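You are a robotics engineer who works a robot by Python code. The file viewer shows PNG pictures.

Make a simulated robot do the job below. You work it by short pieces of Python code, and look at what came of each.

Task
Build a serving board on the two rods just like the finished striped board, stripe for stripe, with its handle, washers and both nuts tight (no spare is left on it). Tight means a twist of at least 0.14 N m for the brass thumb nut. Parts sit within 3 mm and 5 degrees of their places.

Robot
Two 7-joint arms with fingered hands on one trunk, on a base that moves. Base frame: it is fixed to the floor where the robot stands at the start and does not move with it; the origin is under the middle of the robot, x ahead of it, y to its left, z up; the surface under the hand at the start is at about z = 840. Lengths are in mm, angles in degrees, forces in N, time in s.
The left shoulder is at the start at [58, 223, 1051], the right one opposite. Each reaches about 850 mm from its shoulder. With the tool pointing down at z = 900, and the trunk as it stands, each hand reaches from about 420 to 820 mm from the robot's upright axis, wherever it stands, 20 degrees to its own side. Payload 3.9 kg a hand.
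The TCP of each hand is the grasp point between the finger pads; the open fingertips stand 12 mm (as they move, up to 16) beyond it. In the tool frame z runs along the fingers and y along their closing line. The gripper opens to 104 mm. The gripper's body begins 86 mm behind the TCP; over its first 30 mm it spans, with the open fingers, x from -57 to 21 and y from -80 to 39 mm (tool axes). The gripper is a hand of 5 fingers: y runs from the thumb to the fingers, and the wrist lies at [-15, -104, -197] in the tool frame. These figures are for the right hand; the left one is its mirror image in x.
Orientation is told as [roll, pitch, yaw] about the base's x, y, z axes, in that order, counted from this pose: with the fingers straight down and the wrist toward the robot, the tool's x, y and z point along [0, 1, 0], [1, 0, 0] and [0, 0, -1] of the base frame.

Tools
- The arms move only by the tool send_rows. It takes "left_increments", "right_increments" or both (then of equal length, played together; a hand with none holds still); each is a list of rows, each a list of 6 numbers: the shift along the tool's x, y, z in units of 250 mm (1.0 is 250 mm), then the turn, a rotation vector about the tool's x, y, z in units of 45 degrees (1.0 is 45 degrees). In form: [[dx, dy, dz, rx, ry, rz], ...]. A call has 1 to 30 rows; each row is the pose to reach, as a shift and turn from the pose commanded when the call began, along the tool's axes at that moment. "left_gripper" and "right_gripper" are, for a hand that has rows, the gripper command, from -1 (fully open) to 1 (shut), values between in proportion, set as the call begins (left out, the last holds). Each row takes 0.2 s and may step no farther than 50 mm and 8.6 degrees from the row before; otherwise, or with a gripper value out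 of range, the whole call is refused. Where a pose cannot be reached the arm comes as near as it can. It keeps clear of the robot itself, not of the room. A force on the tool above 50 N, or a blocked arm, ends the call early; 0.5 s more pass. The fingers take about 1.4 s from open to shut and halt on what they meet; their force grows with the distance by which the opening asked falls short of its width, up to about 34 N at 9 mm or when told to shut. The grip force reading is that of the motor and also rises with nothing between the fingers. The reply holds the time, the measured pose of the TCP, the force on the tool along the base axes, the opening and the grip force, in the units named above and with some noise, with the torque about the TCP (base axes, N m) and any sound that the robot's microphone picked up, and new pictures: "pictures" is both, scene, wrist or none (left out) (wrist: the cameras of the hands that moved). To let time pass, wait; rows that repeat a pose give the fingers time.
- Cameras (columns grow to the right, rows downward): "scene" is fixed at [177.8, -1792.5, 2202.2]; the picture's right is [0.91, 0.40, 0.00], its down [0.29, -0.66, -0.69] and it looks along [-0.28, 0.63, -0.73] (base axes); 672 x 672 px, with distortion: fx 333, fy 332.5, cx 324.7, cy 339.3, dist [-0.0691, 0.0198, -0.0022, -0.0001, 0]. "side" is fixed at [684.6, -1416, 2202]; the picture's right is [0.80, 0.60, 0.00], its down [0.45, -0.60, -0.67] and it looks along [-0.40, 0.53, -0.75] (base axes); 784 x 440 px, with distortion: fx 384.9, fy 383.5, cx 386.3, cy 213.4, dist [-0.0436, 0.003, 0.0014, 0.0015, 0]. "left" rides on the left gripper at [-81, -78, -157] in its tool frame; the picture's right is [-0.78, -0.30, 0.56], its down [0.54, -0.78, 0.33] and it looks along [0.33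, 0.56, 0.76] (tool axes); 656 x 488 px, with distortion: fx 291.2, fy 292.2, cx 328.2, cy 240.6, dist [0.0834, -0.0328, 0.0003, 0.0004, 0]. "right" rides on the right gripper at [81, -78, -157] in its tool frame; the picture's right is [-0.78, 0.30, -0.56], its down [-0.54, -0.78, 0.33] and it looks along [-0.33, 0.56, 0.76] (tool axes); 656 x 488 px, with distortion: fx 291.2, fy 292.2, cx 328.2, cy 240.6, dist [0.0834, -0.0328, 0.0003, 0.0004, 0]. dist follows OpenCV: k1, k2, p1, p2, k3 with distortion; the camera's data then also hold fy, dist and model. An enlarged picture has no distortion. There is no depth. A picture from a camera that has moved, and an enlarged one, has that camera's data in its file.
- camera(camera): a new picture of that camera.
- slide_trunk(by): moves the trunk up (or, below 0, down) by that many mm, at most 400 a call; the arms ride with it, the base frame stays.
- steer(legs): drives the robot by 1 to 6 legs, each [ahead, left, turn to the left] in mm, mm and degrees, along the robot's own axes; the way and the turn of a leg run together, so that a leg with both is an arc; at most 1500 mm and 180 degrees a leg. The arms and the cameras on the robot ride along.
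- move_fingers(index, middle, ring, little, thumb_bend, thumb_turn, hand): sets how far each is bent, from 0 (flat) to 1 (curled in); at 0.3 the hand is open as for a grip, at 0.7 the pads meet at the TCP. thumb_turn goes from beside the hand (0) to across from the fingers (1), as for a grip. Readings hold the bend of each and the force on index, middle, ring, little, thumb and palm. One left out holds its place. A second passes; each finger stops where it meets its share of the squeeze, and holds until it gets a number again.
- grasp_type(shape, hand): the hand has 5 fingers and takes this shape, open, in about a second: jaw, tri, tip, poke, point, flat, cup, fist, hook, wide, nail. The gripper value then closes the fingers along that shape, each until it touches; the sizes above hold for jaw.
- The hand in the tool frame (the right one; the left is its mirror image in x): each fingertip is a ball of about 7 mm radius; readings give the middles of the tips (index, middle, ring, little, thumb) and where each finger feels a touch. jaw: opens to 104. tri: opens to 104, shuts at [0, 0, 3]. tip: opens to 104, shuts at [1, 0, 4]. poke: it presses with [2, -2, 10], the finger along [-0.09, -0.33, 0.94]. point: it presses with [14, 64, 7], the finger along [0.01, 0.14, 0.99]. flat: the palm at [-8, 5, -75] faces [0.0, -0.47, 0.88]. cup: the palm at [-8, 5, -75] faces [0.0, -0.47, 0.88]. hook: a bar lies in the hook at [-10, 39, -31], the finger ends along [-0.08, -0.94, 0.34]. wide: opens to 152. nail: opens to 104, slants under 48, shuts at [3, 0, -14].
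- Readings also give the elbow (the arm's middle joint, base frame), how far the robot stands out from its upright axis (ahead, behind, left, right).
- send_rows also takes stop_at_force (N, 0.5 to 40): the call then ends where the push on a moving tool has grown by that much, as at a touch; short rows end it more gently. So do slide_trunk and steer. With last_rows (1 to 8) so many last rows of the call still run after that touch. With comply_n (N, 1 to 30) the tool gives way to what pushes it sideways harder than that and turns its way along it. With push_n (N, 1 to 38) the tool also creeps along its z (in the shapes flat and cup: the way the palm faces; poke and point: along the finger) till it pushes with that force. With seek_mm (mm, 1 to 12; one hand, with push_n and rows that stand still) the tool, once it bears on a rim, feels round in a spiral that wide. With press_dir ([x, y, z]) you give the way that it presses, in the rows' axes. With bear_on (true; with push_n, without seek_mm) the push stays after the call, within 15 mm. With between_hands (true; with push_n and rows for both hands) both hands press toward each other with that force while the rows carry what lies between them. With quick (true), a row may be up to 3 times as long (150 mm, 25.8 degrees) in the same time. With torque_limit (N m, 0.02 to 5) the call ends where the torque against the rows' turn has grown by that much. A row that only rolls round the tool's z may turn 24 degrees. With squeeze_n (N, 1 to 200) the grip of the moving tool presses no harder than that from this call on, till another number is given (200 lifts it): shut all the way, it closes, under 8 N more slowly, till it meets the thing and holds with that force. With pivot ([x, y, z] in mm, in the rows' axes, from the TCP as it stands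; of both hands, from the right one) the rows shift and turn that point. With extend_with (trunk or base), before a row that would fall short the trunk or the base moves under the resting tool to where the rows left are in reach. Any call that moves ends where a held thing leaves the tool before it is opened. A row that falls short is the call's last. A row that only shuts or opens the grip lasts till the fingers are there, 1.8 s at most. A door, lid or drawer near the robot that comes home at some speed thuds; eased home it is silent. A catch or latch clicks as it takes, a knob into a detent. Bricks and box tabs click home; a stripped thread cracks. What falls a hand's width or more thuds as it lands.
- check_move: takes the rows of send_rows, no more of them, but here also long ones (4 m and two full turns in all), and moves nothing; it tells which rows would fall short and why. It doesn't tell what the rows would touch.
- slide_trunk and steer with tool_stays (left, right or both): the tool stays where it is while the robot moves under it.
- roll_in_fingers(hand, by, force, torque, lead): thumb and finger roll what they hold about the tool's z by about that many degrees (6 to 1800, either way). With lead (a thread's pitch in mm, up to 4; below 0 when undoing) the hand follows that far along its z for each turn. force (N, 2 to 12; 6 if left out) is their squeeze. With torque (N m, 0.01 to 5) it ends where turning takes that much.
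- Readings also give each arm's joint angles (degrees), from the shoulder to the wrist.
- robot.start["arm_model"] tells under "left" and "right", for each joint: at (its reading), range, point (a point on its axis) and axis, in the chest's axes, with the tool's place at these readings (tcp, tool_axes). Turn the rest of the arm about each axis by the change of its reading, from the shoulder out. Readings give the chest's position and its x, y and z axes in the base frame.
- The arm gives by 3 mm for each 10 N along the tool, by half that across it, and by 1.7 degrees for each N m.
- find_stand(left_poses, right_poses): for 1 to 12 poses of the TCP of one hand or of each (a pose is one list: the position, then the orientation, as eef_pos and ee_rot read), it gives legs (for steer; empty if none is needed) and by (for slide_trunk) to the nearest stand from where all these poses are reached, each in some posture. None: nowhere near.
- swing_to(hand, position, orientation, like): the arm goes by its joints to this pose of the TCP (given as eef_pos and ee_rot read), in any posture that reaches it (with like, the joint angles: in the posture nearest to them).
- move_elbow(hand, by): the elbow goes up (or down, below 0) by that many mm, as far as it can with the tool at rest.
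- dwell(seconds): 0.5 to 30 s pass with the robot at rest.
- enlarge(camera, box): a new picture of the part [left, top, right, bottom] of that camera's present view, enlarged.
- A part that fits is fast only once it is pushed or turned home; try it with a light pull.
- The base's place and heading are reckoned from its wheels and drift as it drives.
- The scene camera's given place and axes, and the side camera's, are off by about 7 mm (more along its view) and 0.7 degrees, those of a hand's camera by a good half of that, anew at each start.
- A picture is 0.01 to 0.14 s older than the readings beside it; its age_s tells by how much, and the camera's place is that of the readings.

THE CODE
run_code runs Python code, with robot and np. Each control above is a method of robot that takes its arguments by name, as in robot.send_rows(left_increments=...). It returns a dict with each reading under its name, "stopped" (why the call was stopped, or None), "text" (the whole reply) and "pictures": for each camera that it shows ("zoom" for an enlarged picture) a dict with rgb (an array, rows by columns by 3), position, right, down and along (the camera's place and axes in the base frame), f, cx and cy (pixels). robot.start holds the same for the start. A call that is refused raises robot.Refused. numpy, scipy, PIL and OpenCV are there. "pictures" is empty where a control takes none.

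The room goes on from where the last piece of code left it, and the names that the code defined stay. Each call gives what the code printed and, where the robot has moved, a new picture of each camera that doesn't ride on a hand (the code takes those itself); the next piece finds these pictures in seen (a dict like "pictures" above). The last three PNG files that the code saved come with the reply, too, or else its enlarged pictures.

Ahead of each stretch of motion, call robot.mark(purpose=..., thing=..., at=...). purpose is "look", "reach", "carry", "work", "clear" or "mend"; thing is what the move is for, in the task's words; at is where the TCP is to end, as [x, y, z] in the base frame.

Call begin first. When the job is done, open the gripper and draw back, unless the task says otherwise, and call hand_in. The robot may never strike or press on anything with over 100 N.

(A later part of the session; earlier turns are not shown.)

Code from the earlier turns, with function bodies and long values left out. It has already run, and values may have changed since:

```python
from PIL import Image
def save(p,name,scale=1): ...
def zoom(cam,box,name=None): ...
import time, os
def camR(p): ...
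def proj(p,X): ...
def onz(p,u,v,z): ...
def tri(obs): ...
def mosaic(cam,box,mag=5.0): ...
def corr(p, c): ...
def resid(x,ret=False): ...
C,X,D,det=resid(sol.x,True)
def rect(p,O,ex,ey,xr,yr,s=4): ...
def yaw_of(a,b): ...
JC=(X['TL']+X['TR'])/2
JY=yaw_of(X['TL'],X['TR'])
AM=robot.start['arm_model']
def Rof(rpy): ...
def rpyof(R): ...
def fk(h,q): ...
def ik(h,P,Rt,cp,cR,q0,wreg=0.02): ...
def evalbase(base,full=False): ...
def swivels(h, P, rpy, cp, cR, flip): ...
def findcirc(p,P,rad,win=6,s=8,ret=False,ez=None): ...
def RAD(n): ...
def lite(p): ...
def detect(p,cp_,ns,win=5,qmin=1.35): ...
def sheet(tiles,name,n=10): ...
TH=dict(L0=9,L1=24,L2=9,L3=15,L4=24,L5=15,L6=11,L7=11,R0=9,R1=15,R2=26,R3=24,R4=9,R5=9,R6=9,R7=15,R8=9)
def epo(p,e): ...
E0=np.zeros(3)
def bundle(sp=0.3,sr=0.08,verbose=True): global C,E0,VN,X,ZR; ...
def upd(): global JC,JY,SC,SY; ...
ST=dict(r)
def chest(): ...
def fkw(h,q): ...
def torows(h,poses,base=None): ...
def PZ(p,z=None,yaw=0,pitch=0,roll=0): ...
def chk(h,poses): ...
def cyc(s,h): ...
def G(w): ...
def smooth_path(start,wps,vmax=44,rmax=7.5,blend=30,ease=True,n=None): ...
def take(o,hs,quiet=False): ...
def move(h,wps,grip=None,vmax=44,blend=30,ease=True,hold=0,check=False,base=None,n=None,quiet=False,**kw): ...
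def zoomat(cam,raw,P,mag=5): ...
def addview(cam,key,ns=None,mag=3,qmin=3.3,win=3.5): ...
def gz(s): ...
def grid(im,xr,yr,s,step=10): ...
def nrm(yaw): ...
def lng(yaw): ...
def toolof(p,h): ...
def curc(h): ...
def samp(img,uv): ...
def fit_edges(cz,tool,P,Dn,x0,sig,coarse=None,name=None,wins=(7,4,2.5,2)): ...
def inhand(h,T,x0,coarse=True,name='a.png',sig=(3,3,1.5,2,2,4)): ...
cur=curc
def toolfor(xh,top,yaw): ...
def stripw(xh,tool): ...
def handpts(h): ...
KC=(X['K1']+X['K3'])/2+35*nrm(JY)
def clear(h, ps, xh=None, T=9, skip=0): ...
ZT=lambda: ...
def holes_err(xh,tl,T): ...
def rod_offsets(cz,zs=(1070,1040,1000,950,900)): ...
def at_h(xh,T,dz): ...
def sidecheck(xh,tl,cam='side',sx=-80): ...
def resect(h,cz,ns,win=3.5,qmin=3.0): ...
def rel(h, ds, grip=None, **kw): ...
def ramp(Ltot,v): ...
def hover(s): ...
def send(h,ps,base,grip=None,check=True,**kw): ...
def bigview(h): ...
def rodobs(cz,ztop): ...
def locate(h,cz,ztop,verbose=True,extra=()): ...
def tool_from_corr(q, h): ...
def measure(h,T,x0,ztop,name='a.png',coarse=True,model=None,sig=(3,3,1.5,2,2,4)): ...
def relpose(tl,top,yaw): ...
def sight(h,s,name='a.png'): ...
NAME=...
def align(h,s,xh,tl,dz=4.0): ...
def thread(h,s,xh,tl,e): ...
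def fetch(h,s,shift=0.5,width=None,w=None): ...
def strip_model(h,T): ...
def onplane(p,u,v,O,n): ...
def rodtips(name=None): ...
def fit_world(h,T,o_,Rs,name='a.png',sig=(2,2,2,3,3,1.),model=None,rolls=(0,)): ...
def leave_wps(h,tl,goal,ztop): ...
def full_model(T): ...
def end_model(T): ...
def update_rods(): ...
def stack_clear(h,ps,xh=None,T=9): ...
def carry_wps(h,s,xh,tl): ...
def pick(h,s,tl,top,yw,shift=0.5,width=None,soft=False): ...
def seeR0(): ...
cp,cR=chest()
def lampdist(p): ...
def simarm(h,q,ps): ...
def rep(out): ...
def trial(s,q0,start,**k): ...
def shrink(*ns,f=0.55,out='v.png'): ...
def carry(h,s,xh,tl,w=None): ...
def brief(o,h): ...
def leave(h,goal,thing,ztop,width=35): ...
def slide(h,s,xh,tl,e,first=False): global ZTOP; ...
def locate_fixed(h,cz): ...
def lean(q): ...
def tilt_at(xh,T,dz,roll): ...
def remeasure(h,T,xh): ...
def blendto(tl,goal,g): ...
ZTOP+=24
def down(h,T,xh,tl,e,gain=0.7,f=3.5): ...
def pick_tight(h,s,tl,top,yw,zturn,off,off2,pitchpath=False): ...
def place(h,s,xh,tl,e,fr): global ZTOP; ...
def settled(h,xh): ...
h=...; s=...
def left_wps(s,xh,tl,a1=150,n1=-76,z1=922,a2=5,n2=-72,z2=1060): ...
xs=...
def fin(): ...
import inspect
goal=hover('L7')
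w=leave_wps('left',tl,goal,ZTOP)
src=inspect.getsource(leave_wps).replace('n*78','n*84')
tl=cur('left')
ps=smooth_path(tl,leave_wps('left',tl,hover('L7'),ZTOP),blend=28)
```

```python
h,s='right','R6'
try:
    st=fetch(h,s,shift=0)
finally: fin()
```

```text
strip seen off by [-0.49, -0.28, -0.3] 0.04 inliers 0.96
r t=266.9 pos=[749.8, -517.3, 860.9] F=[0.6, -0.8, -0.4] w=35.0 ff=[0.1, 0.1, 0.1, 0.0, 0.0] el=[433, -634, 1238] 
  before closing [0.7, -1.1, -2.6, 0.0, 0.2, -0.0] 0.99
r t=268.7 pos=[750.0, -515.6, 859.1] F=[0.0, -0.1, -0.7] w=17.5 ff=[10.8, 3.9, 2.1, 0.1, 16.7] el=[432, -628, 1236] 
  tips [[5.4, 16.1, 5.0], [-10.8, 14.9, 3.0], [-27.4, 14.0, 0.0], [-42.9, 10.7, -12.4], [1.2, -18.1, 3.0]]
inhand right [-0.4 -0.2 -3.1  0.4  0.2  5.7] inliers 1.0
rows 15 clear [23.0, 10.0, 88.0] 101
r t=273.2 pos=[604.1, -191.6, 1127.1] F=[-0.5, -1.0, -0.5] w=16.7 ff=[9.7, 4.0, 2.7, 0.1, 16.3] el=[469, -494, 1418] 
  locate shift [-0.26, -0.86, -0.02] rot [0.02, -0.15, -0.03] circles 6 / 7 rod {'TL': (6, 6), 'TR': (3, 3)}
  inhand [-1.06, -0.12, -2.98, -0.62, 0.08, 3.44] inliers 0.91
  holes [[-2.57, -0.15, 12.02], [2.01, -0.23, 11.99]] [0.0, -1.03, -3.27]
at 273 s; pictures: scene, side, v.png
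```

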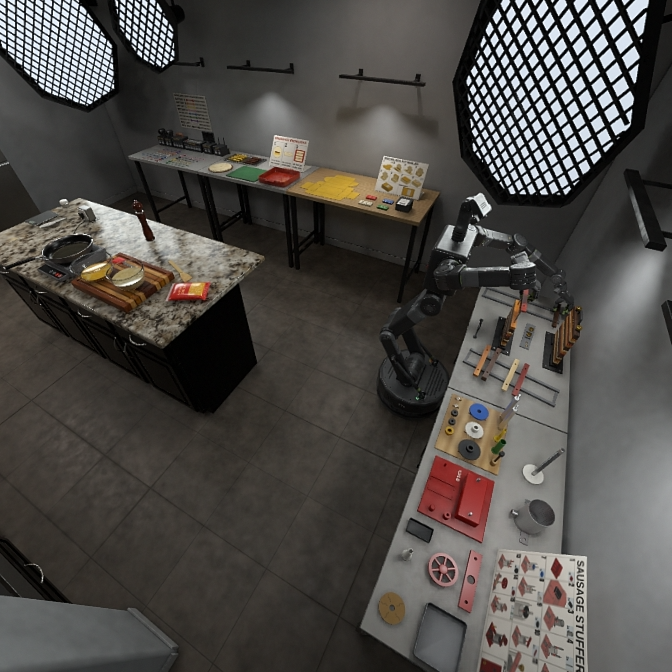

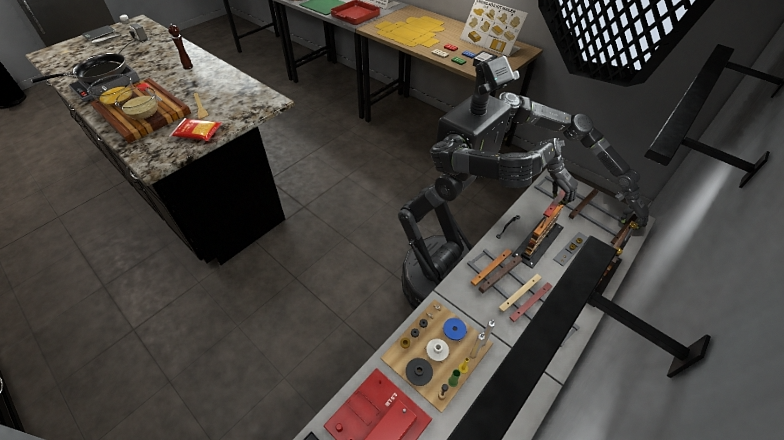

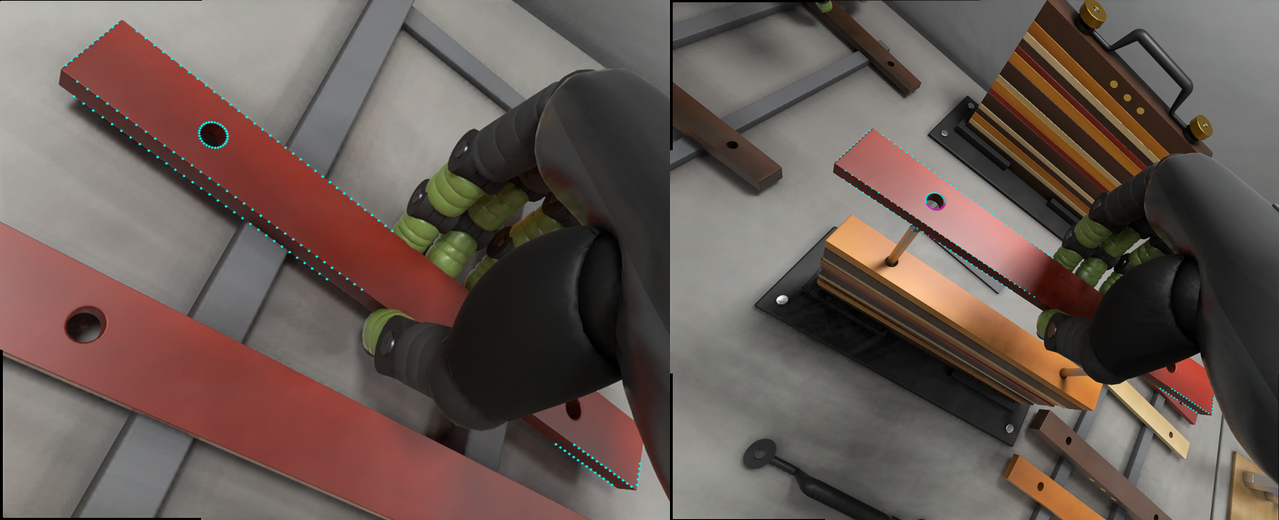

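```python
try:
    place(h,s,*st)
finally: fin()
```

```text
r t=274.1 pos=[604.5, -192.7, 1118.9] F=[-0.2, 0.1, -0.6] w=15.2 ff=[9.5, 4.4, 3.2, 0.0, 16.9] el=[471, -492, 1415] 
  locate shift [-0.13, -1.52, 0.27] rot [0.01, -0.13, 0.01] circles 7 / 7 rod {'TL': (6, 6), 'TR': (1, 2)}
  inhand [-0.61, -0.12, -2.72, 0.09, -0.4, 1.77] inliers 0.91
  holes [[-1.43, 0.01, 3.58], [3.01, -0.07, 4.85]] [-0.46, 0.71, -3.32]
Traceback (most recent call last):
  File "code95", line 2, in <module>
    place(h,s,*st)
    ~~~~~^^^^^^^^^
  File "code83", line 23, in place
    assert np.abs(e[:,:2]).max()<2.2 and fr>0.65
           ^^^^^^^^^^^^^^^^^^^^^^^^^^^^^^^^^^^^^
AssertionError
at 274 s; pictures: scene, side, v.png
```

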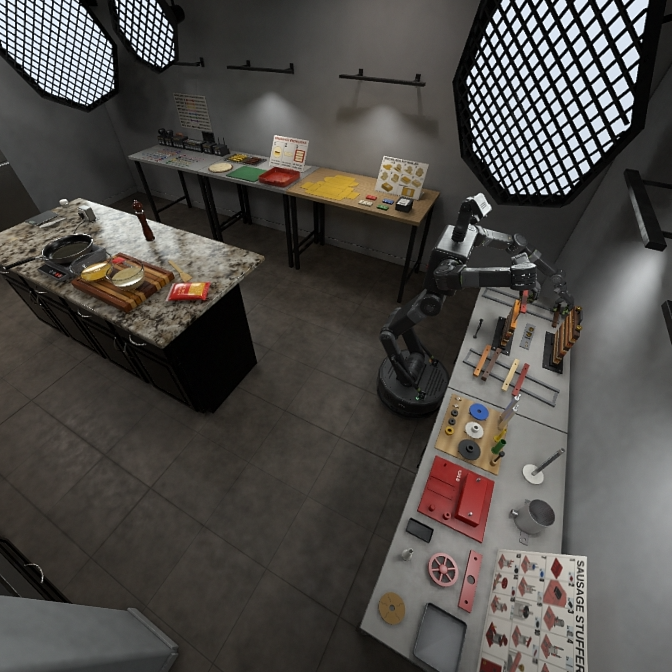

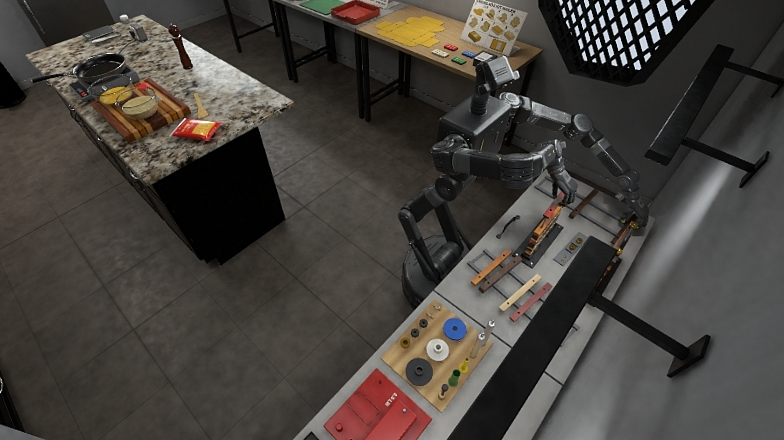

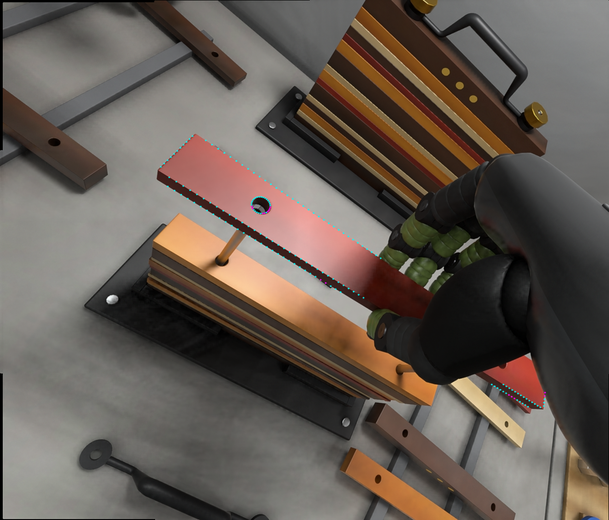

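```python
try:
    print(ST['right_fingertips'],ST['right_touch'])
    xh,tl,e,fr,rp_=remeasure(h,9,np.array([-0.61, -0.12, -2.72, 0.09, -0.4, 1.77]))
finally: fin()
```

```text
[[6.5, 14.8, 4.8], [-11.0, 14.8, 4.1], [-27.8, 14.6, -0.1], [-42.9, 10.7, -12.4], [-0.5, -17.9, 2.7]] [[6.9, 11.0, 5.0], [-10.7, 9.8, 4.0], [-28.9, 10.1, -0.3], None, [-1.1, -14.3, 3.1]]
  locate shift [-0.15, -1.52, 0.25] rot [0.01, -0.13, 0.01] circles 7 / 8 rod {'TL': (6, 6), 'TR': (1, 2)}
  inhand [-0.6, -0.1, -2.7, 0.1, -0.3, 1.7] 0.92 holes [[-1.5, 0.0, 3.67], [3.02, -0.08, 4.8]] [-0.4, 0.8, -3.3]
at 274 s; pictures: v.png
```

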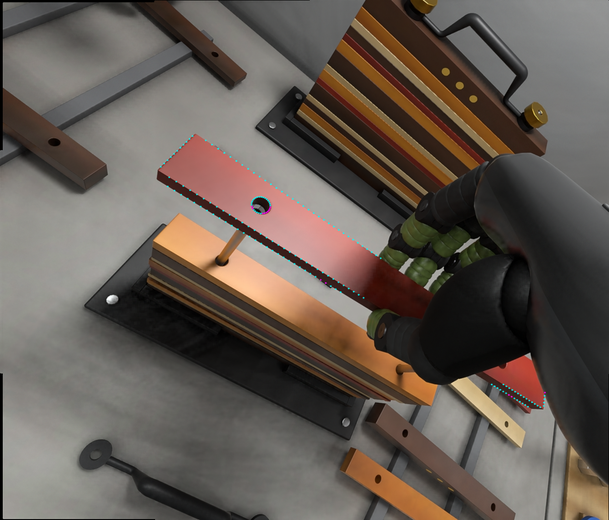

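```python
def place(h,s,xh,tl,e,fr,near=False):
    global ZTOP
    T=TH[s]; assert fr>0.65
    mk=lambda:robot.mark(purpose='carry',thing=NAME[s]+' strip',at=[round(JC[0],1),round(JC[1],1),round(ZTOP+T+xh[2],1)])
    mk()
    for k in range(2):
        if near: send(h,[blendto(tl,at_h(xh,T,3.5),.85),blendto(tl,at_h(xh,T,3),.9)],tl,check=False)
        else: send(h,[blendto(tl,at_h(xh,T,8),.9),at_h(xh,T,4.5)],tl,check=False)
        xh,tl,q,fr=measure(h,T,xh,ZTOP); e,rp_=holes_err(xh,tl,T); print('  holes',e.round(2).tolist(),rp_.round(2).tolist())
        assert fr>0.65
        if np.abs(e[:,:2]).max()<2.2: break
        near=True
    else: raise Exception('not aligned')
    if ZTOP-JC[2]<-28:
        o=send(h,[blendto(tl,at_h(xh,T,z),.55) for z in(e[:,2].mean()-1.2,-1,-5,-11,-17)],tl,stop_at_force=3.5,check=False)
        x2,tl,q,fr=measure(h,T,xh,ZTOP,coarse=False); d=np.abs(x2-xh)
        xh=(xh+x2)/2 if d[4]<1 else x2
        e,rp_=holes_err(xh,tl,T); print('  holes',e.round(2).tolist(),rp_.round(2).tolist()); globals()['LAST']=(xh,tl,e); assert not o['stopped'] and fr>0.65 and abs(rp_[0])<2.2
    for k in range(3):
        o=down(h,T,xh,tl,e,gain=.8)
        x2,tl,e,fr,rp_=remeasure(h,T,xh); gap=e[:,2]+JC[2]-ZTOP; print('  gap',gap.round(1)); globals()['LAST']=(x2,tl,e)
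        if np.abs(gap).max()<2.8: ZTOP+=T; print('ZTOP',ZTOP); return
        assert fr>0.7 and o['stopped'] and e[:,2].max()<-3 and k<2,'not down'
        xh=x2
        if abs(rp_[0])>1.2:
            robot.mark(purpose='mend',thing=NAME[s]+' strip',at=tl[0].round(1).tolist())
            zh=e[:,2].max(); send(h,[tilt_at(xh,T,(e[:,2].mean()+zh)/2+.5,rp_[0]*.55),tilt_at(xh,T,zh+1,rp_[0]*.2)],tl,stop_at_force=6)
            xh,tl,e,fr,rp_=remeasure(h,T,xh); assert fr>0.7 and abs(rp_[0])<2.5; mk()
try:
    place(h,s,xh,tl,e,fr,near=True)
finally: fin()
```

```text
r t=274.7 pos=[603.1, -191.7, 1117.4] F=[-0.1, -0.7, -0.5] w=15.2 ff=[9.5, 4.3, 3.2, 0.1, 17.0] el=[474, -490, 1413] 
  locate shift [-0.85, -0.65, 0.18] rot [-0.04, -0.21, 0.02] circles 7 / 8 rod {'TL': (6, 6), 'TR': (0, 1)}
  inhand [-0.62, -0.14, -2.74, 0.16, -0.36, 1.75] inliers 0.93
  holes [[-1.06, 0.25, 2.82], [-0.87, 0.1, 3.45]] [-0.24, 0.31, -4.84]
r t=276.3 pos=[603.0, -190.9, 1097.5] F=[-0.1, 0.7, -1.0] w=15.3 ff=[9.8, 4.0, 3.5, 0.1, 17.1] el=[483, -487, 1404] 
  locate shift [0.05, -0.68, -0.18] rot [-0.02, -0.06, 0.02] circles 8 / 8 rod {'TL': (5, 5), 'TR': (0, 0)}
  inhand [-0.53, -0.11, -2.65, -0.12, -0.84, 2.24] inliers 0.9
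  holes [[-0.44, 1.4, -17.97], [-0.8, 1.25, -17.04]] [-0.34, -0.22, -5.03]
r t=277.7 pos=[603.2, -193.5, 1091.6] F=[0.5, 0.3, 2.2] w=16.2 ff=[10.7, 4.3, 3.3, 0.0, 18.1] el=[482, -488, 1396] stopped in row 4 (right hand): the force on the tool changed
  locate shift [0.03, -0.77, -0.49] rot [0.03, -0.07, 0.07] circles 8 / 8 rod {'TL': (4, 4), 'TR': (0, 0)}
  inhand [-0.7, -0.2, -3.0, -0.8, -0.7, 2.9] 0.91 holes [[1.85, -0.7, -23.62], [-1.0, -0.82, -22.5]] [-0.4, -1.0, -5.9]
  gap [68.7 69.8]
r t=278.8 pos=[604.6, -193.2, 1090.5] F=[0.3, 0.0, 0.0] w=16.2 ff=[10.6, 4.0, 3.0, 0.1, 17.8] el=[484, -490, 1395] stopped in row 3 (right hand): the force on the tool changed
  locate shift [-0.26, -1.34, -0.2] rot [0.02, -0.13, 0.09] circles 7 / 7 rod {'TL': (4, 4), 'TR': (0, 0)}
  inhand [-0.7, -0.3, -2.9, -0.7, -2.0, 3.4] 0.9 holes [[2.08, 0.09, -25.83], [-0.42, -0.0, -22.56]] [-1.2, 0.1, -5.8]
  gap [66.5 69.7]
r t=282.8 pos=[605.4, -193.4, 1020.9] F=[1.1, 0.2, 1.2] w=16.2 ff=[10.8, 4.3, 2.6, 0.1, 17.8] el=[499, -486, 1352] 
  locate shift [-1.46, -0.82, 0.86] rot [0.02, -0.09, 0.11] circles 5 / 6 rod {'TL': (6, 6), 'TR': (2, 2)}
  inhand [-1.0, -0.2, -2.9, -0.7, -1.6, 2.9] 0.92 holes [[0.14, -0.06, -93.29], [1.63, -0.2, -94.25]] [0.3, -0.0, -4.4]
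  gap [-1. -2.]
ZTOP 1026.3
at 283 s; pictures: scene, side, v.png
```

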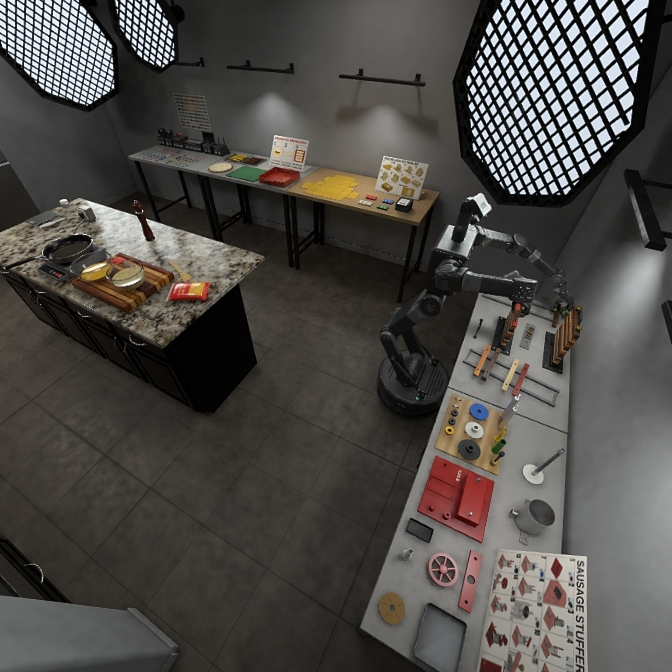

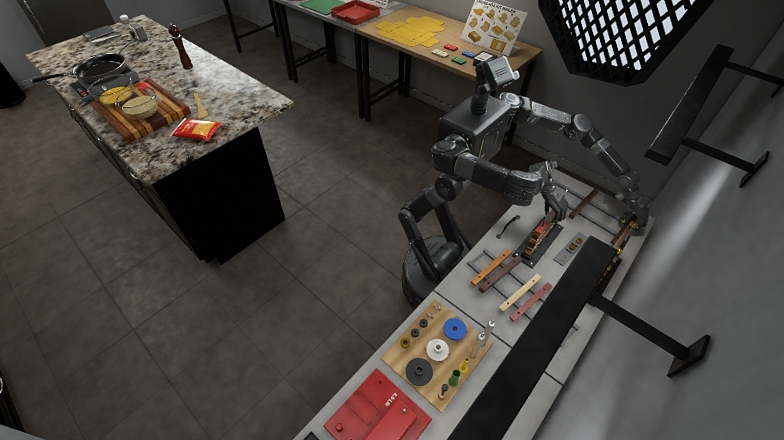

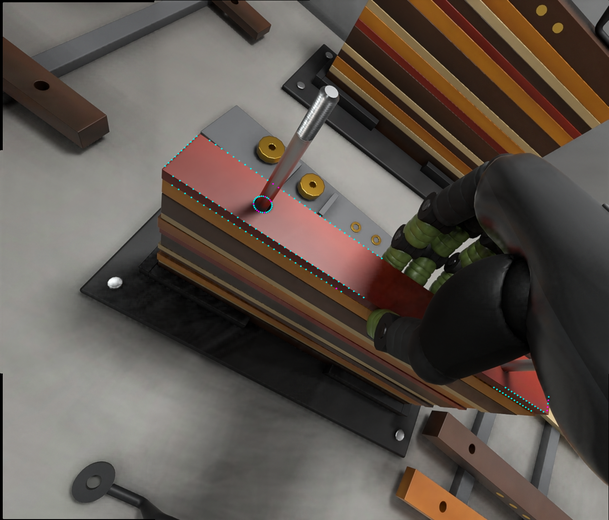

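```python
try:
    tl=cur('right'); ps=smooth_path(tl,leave_wps('right',tl,hover('R4'),ZTOP),blend=28); print(stack_clear('right',ps[1:]))
    leave('right',hover('R4'),'red strip',ZTOP,width=32); update_rods()
    h,s='left','L7'; st=fetch(h,s,shift=0)
finally: fin()
```

```text
17
rows 14 clear [25.0, 1000000000.0, 202.0]
r t=287.8 pos=[648.4, -489.6, 896.0] F=[0.1, -0.2, 0.2] w=30.6 ff=[0.1, 0.0, 0.0, 0.0, 0.0] el=[379, -679, 1252] 
  rods [('TL', [-0.3, -0.4]), ('TR', [-0.2, -0.6]), ('TR', [-0.3, -0.8])] [601.84, -194.81, 1109.6] -4.85
  strip seen off by [-0.26, -0.64, -0.39] 0.08 inliers 0.98
l t=289.1 pos=[893.5, 101.7, 863.7] F=[-0.2, 1.2, -0.3] w=34.1 ff=[0.1, 0.1, 0.0, 0.1, 0.1] el=[517, 166, 1186] 
  before closing [0.0, 1.1, -2.6, 0.0, 0.2, -0.0] 0.97
l t=290.4 pos=[894.1, 101.0, 861.2] F=[0.5, 0.8, -0.1] w=18.8 ff=[9.5, 4.0, 2.2, 0.0, 15.8] el=[517, 164, 1184] 
  tips [[-5.9, 17.4, 4.3], [11.0, 16.4, 3.2], [27.0, 16.1, 0.2], [43.4, 15.5, -12.6], [-1.2, -16.7, 3.0]]
inhand left [-0.5  0.7 -4.9  1.4  0.1 -5.2] inliers 0.99
   ('min lamp', 43, [434.0, 281.0, 1341.0], 'end', [517.0, 134.0, 1379.0], [115.0, 25.0, -101.0, 122.0, 71.0, -80.0, 97.0], 'err', np.float64(0.0))
   ('min lamp', 106, [349.0, 344.0, 1230.0], 'end', [544.0, 132.0, 1272.0], [93.0, 25.0, -79.0, 122.0, 60.0, -100.0, 88.0], 'err', np.float64(0.0))
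rows 21 clear [27.0, 10.0, 75.0] 21
l t=296.0 pos=[602.0, -195.7, 1126.3] F=[-0.4, 0.5, -0.7] w=18.6 ff=[8.7, 4.3, 2.6, 0.0, 15.8] el=[543, 138, 1300] 
  locate shift [0.26, -0.57, -0.49] rot [-0.02, 0.05, 0.08] circles 8 / 8 rod {'TL': (3, 3), 'TR': (5, 5)}
  inhand [0.24, -0.05, -4.58, 0.25, 0.46, -2.8] inliers 0.94
  holes [[2.35, -1.74, 10.84], [0.13, -1.89, 9.89]] [0.33, -1.1, -5.65]
at 296 s; pictures: scene, side, v.png
```

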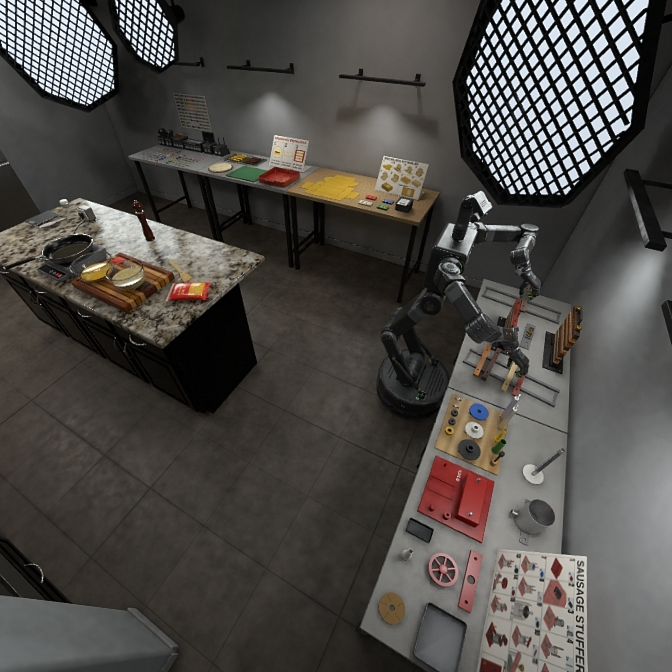

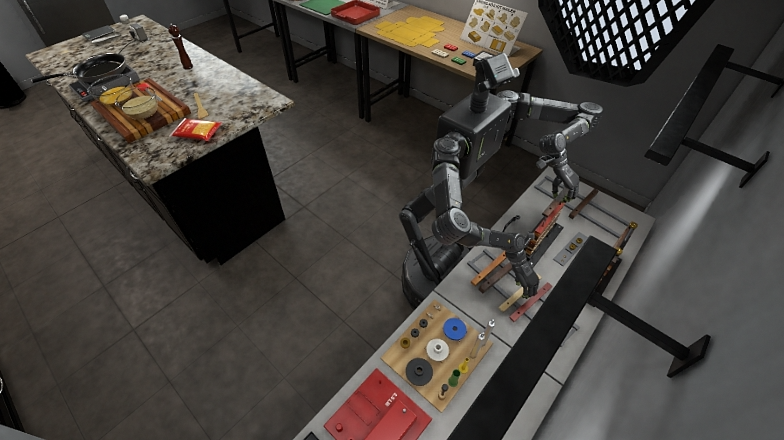

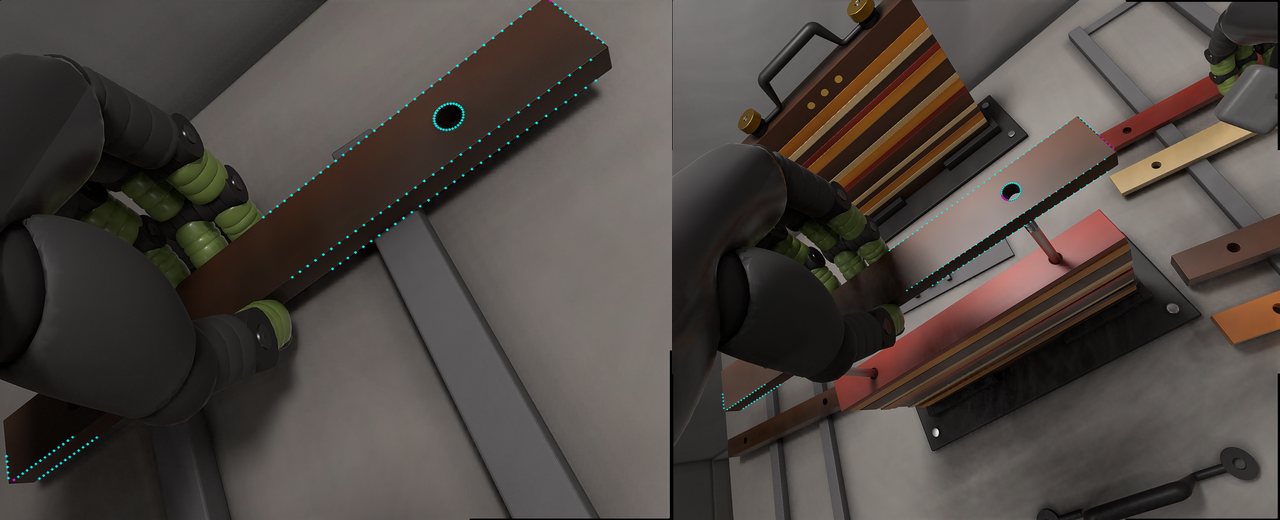

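```python
try:
    place(h,s,*st)
finally: fin()
```

```text
l t=297.5 pos=[600.6, -193.4, 1121.1] F=[-0.8, 0.0, 0.1] w=18.8 ff=[9.3, 4.3, 2.6, 0.0, 16.3] el=[543, 137, 1296] 
  locate shift [0.27, 1.05, 0.23] rot [0.0, -0.0, 0.01] circles 9 / 9 rod {'TL': (2, 2), 'TR': (5, 5)}
  inhand [0.27, -0.0, -5.03, 0.7, 0.91, -3.39] inliers 0.91
  holes [[-1.13, 0.95, 6.4], [0.18, 0.8, 4.85]] [0.54, 0.08, -4.38]
l t=299.1 pos=[601.2, -193.6, 1099.5] F=[-0.4, 1.1, -0.2] w=18.8 ff=[9.2, 4.0, 2.6, 0.0, 15.6] el=[543, 138, 1281] 
  locate shift [-0.31, -1.34, 0.12] rot [0.06, -0.03, 0.04] circles 9 / 9 rod {'TL': (0, 0), 'TR': (4, 4)}
  inhand [-0.36, 0.26, -4.38, 0.36, 1.31, -3.83] inliers 0.88
  holes [[-0.91, -0.0, -15.42], [0.95, -0.15, -16.96]] [0.54, 0.4, -4.18]
l t=301.1 pos=[599.9, -193.1, 1083.9] F=[-0.5, 0.9, -0.1] w=18.8 ff=[8.9, 4.4, 2.4, 0.0, 15.5] el=[540, 146, 1269] stopped in row 5 (left hand): the force on the tool changed 
  locate shift [1.26, 1.03, 0.26] rot [0.08, 0.0, -0.03] circles 9 / 9 rod {'TL': (0, 0), 'TR': (2, 2)}
  inhand [-0.7, 0.2, -4.7, -0.2, 4.8, -3.6] 0.91 holes [[-1.67, 0.27, -26.83], [-1.18, 0.39, -36.47]] [3.4, -0.8, -4.7]
  gap [56.5 46.8]
l t=302.1 pos=[602.0, -193.0, 1090.9] F=[-0.1, -0.6, 0.5] w=18.8 ff=[9.1, 4.2, 2.1, 0.0, 15.4] el=[533, 152, 1269] 
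  locate shift [-0.2, 0.1, -0.37] rot [-0.01, -0.01, 0.01] circles 8 / 8 rod {'TL': (0, 0), 'TR': (2, 3)}
  inhand [-0.3, 0.2, -4.7, -0.0, 4.8, -3.9] 0.89 holes [[0.66, 0.41, -23.14], [1.59, 0.28, -25.8]] [0.9, -0.0, -4.5]
l t=305.7 pos=[602.0, -194.1, 1031.2] F=[0.3, 0.7, 2.0] w=19.1 ff=[10.0, 4.3, 1.5, 0.0, 15.8] el=[530, 155, 1235] 
  locate shift [1.16, -0.83, -1.61] rot [-0.03, -0.03, 0.0] circles 6 / 6 rod {'TL': (1, 1), 'TR': (5, 5)}
  inhand [-0.1, -0.2, -5.4, 0.4, 4.5, -3.8] 0.87 holes [[0.52, -0.5, -84.06], [-0.31, -0.65, -83.75]] [-0.1, 0.6, -5.2]
  gap [-0.8 -0.5]
ZTOP 1037.3
at 306 s; pictures: scene, side, v.png
```

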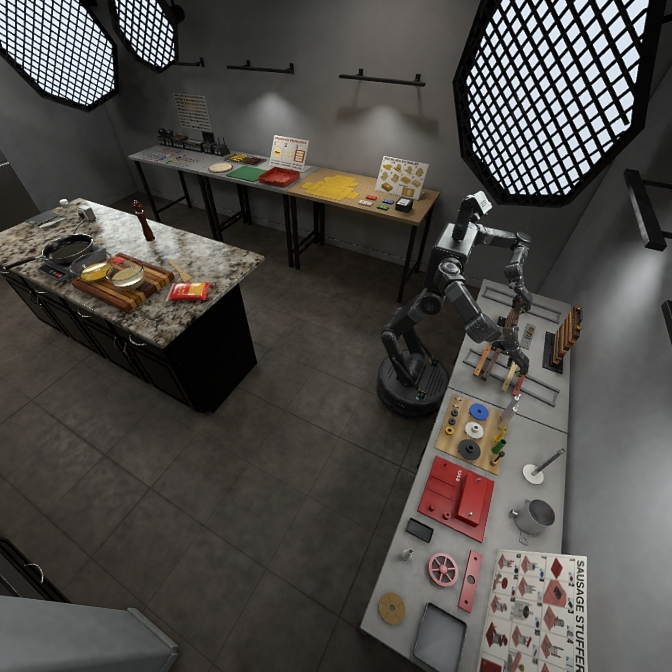

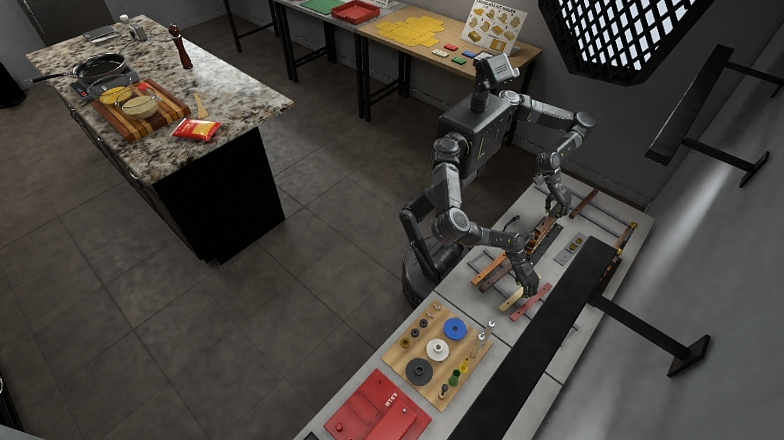

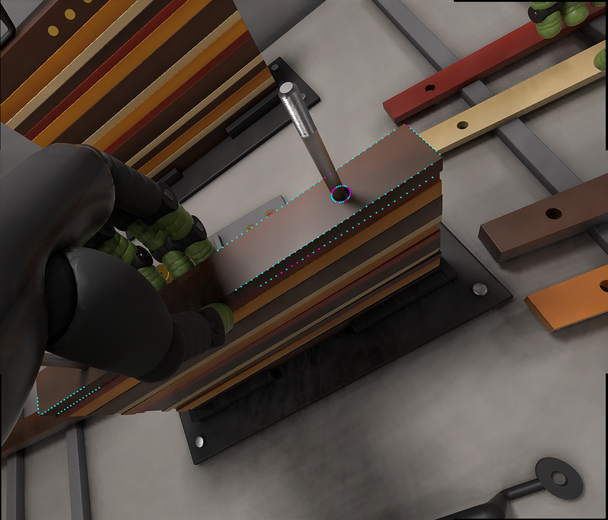

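```python
print(AM['left']); print(cp,cR,ST['chest position'],ST['left_joint angles'],ST['left_elbow'])
p,R,J=fk('left',np.array(ST['left_joint angles'])); print([ (cR@j+cp).round().tolist() for j in J], cR@p+cp)
print(KC)
```

```text
{'at': [122.09, 21.61, -61.42, 94.74, 77.38, -113.57, 67.17], 'range': [[-66.0, 170.0], [-23.0, 147.0], [-147.0, 147.0], [2.0, 144.0], [-164.0, 164.0], [-115.0, 115.0], [-172.0, 172.0]], 'point': [[38.4, 155.0, 0.2], [38.4, 224.6, 0.1], [115.8, 260.8, 48.7], [296.7, 329.0, 173.7], [307.9, 253.4, 236.3], [298.4, 80.0, 346.4], [338.4, 79.9, 308.7]], 'axis': [[-0.0002, -1.0, 0.0014], [-0.5324, 0.0013, 0.8465], [-0.7871, -0.3687, -0.4945], [0.6166, -0.4459, -0.6489], [0.0463, 0.8433, -0.5355], [-0.6323, -0.3903, -0.6693], [-0.7274, 0.0015, 0.6862]], 'slides': [False, False, False, False, False, False, False], 'tcp': [434.5, 64.6, 169.5], 'tool_axes': [[-0.0006, 1.0, -0.0029], [0.9858, 0.0011, 0.1679], [0.1679, -0.0027, -0.9858]]}
[ 172.2 -181.3 1252.7] [[ 1.   0.1  0. ]
 [-0.1  1.   0. ]
 [-0.  -0.   1. ]] [171.7, -184.7, 1280.0] [81.0, 29.7, -91.4, 124.0, 43.1, -86.2, 93.5] [530.1, 155.0, 1235.4]
[[224.0, -30.0, 1253.0], [230.0, 39.0, 1253.0], [318.0, 80.0, 1239.0], [532.0, 158.0, 1205.0], [536.0, 59.0, 1201.0], [502.0, -143.0, 1200.0], [534.0, -152.0, 1156.0]] [ 600.  -190.7 1004.3]
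[ 871.6 -216.6  854. ]
at 306 s; pictures: none, as the robot has not moved
```

```python
raw=epo(corr(robot.camera(camera='side')['pictures']['side'],C['side']),E0)
z1=zoomat('side',raw,[735,-165,855],7); save(z1,'p1.png')
z2=zoomat('side',raw,[457,-197,860],6); save(z2,'p2.png')
z3=zoom('left',[0,0,330,245],'p3.png')
```

```text
at 306 s; pictures: p1.png, p2.png, p3.png
```

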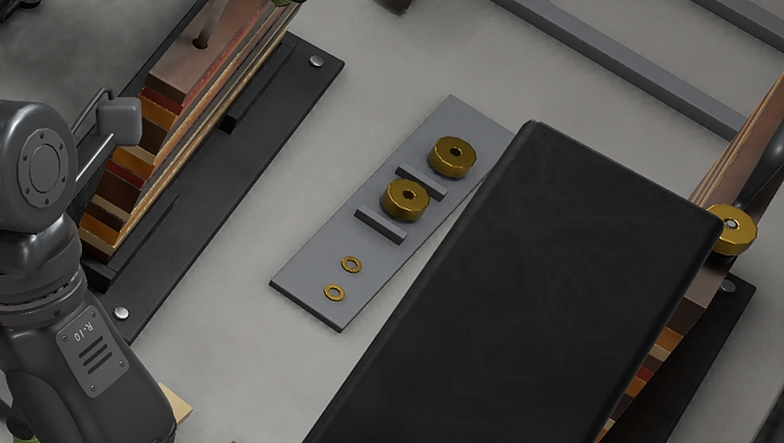

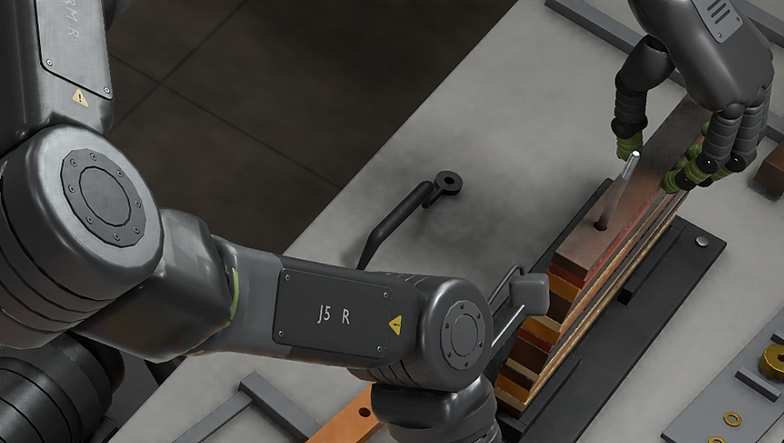

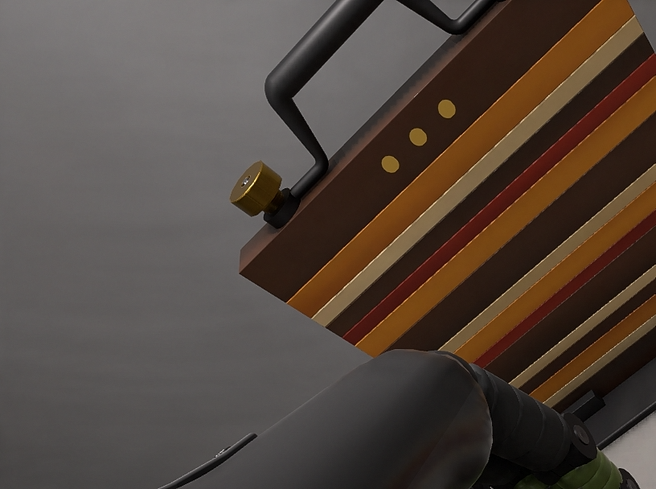

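```python
z=zoom('left',[95,55,205,137],'p1.png')
zz=corr(z,C['left'])
zb,cz=bigview('left'); q=locate('left',cz,ZTOP)
# transfer correction
dpos=q['position']-cz['position']; Rcorr=camR(q).T@camR(cz)
zq=dict(zz); zq['position']=zz['position']+dpos
for k in('right','down','along'): zq[k]=Rcorr@np.array(zz[k])
n,l=nrm(JY),lng(JY)
O=np.array([KC[0],KC[1],0.])
im=rect(zq,O,-l,np.array([0,0,1.]),(-115,-20),(1070,1145),9)
Image.fromarray(grid(im,(-115,-20),(1070,1145),9,5)).save('p2.png')
z=zoomat('side',raw,[735,-150,855],14); save(z,'p3.png')
```

```text
locate shift [1.17, -0.8, -1.59] rot [-0.03, -0.02, 0.0] circles 6 / 6 rod {'TL': (1, 1), 'TR': (4, 4)}
at 306 s; pictures: p1.png, p2.png, p3.png
```

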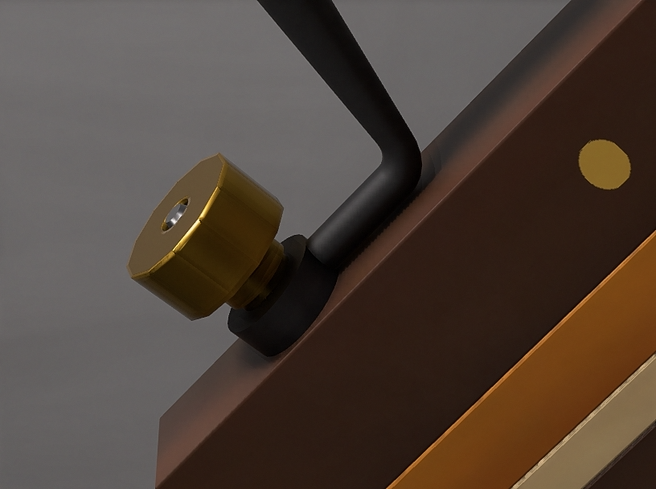

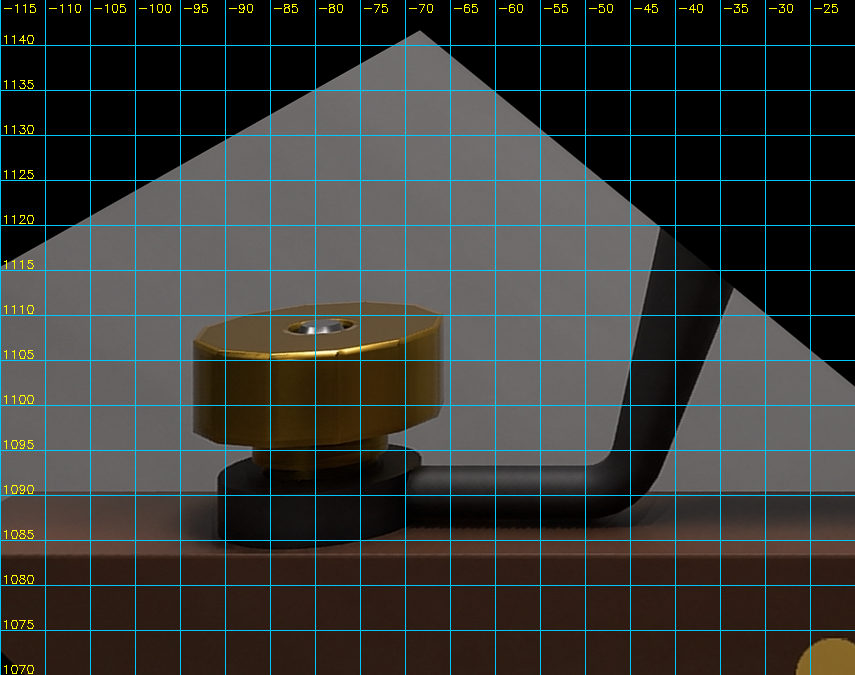

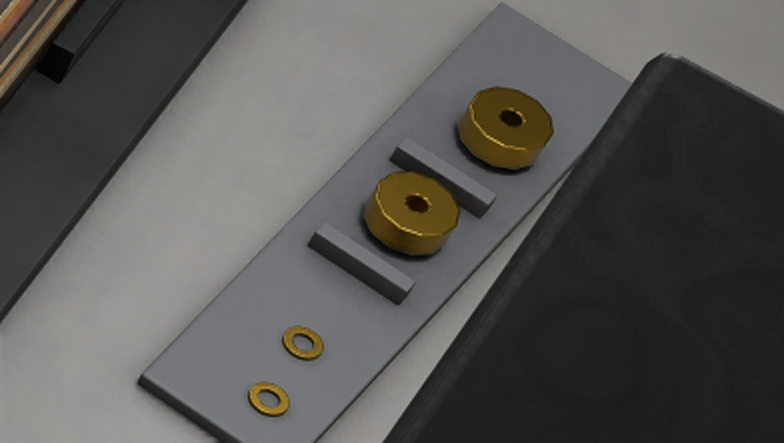

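```python
def fixed(cam,P,mag):
    raw=epo(corr(robot.camera(camera=cam)['pictures'][cam],C[cam]),E0); return epo(corr(zoomat(cam,raw,P,mag),C[cam]),E0)
zs=fixed('side',[735,-165,855],9); zc=fixed('scene',[735,-165,855],12)
ims=[]
for z in(zs,zc):
    im=rect(z,[0,0,855.],[1,0,0],[0,1,0],(690,780),(-260,-60),4.5); ims.append(grid(im,(690,780),(-260,-60),4.5,10))
Image.fromarray(np.hstack(ims)).save('p1.png'); save(zc,'p2.png'); save(zs,'p3.png')
```

```text
at 306 s; pictures: p1.png, p2.png, p3.png
```

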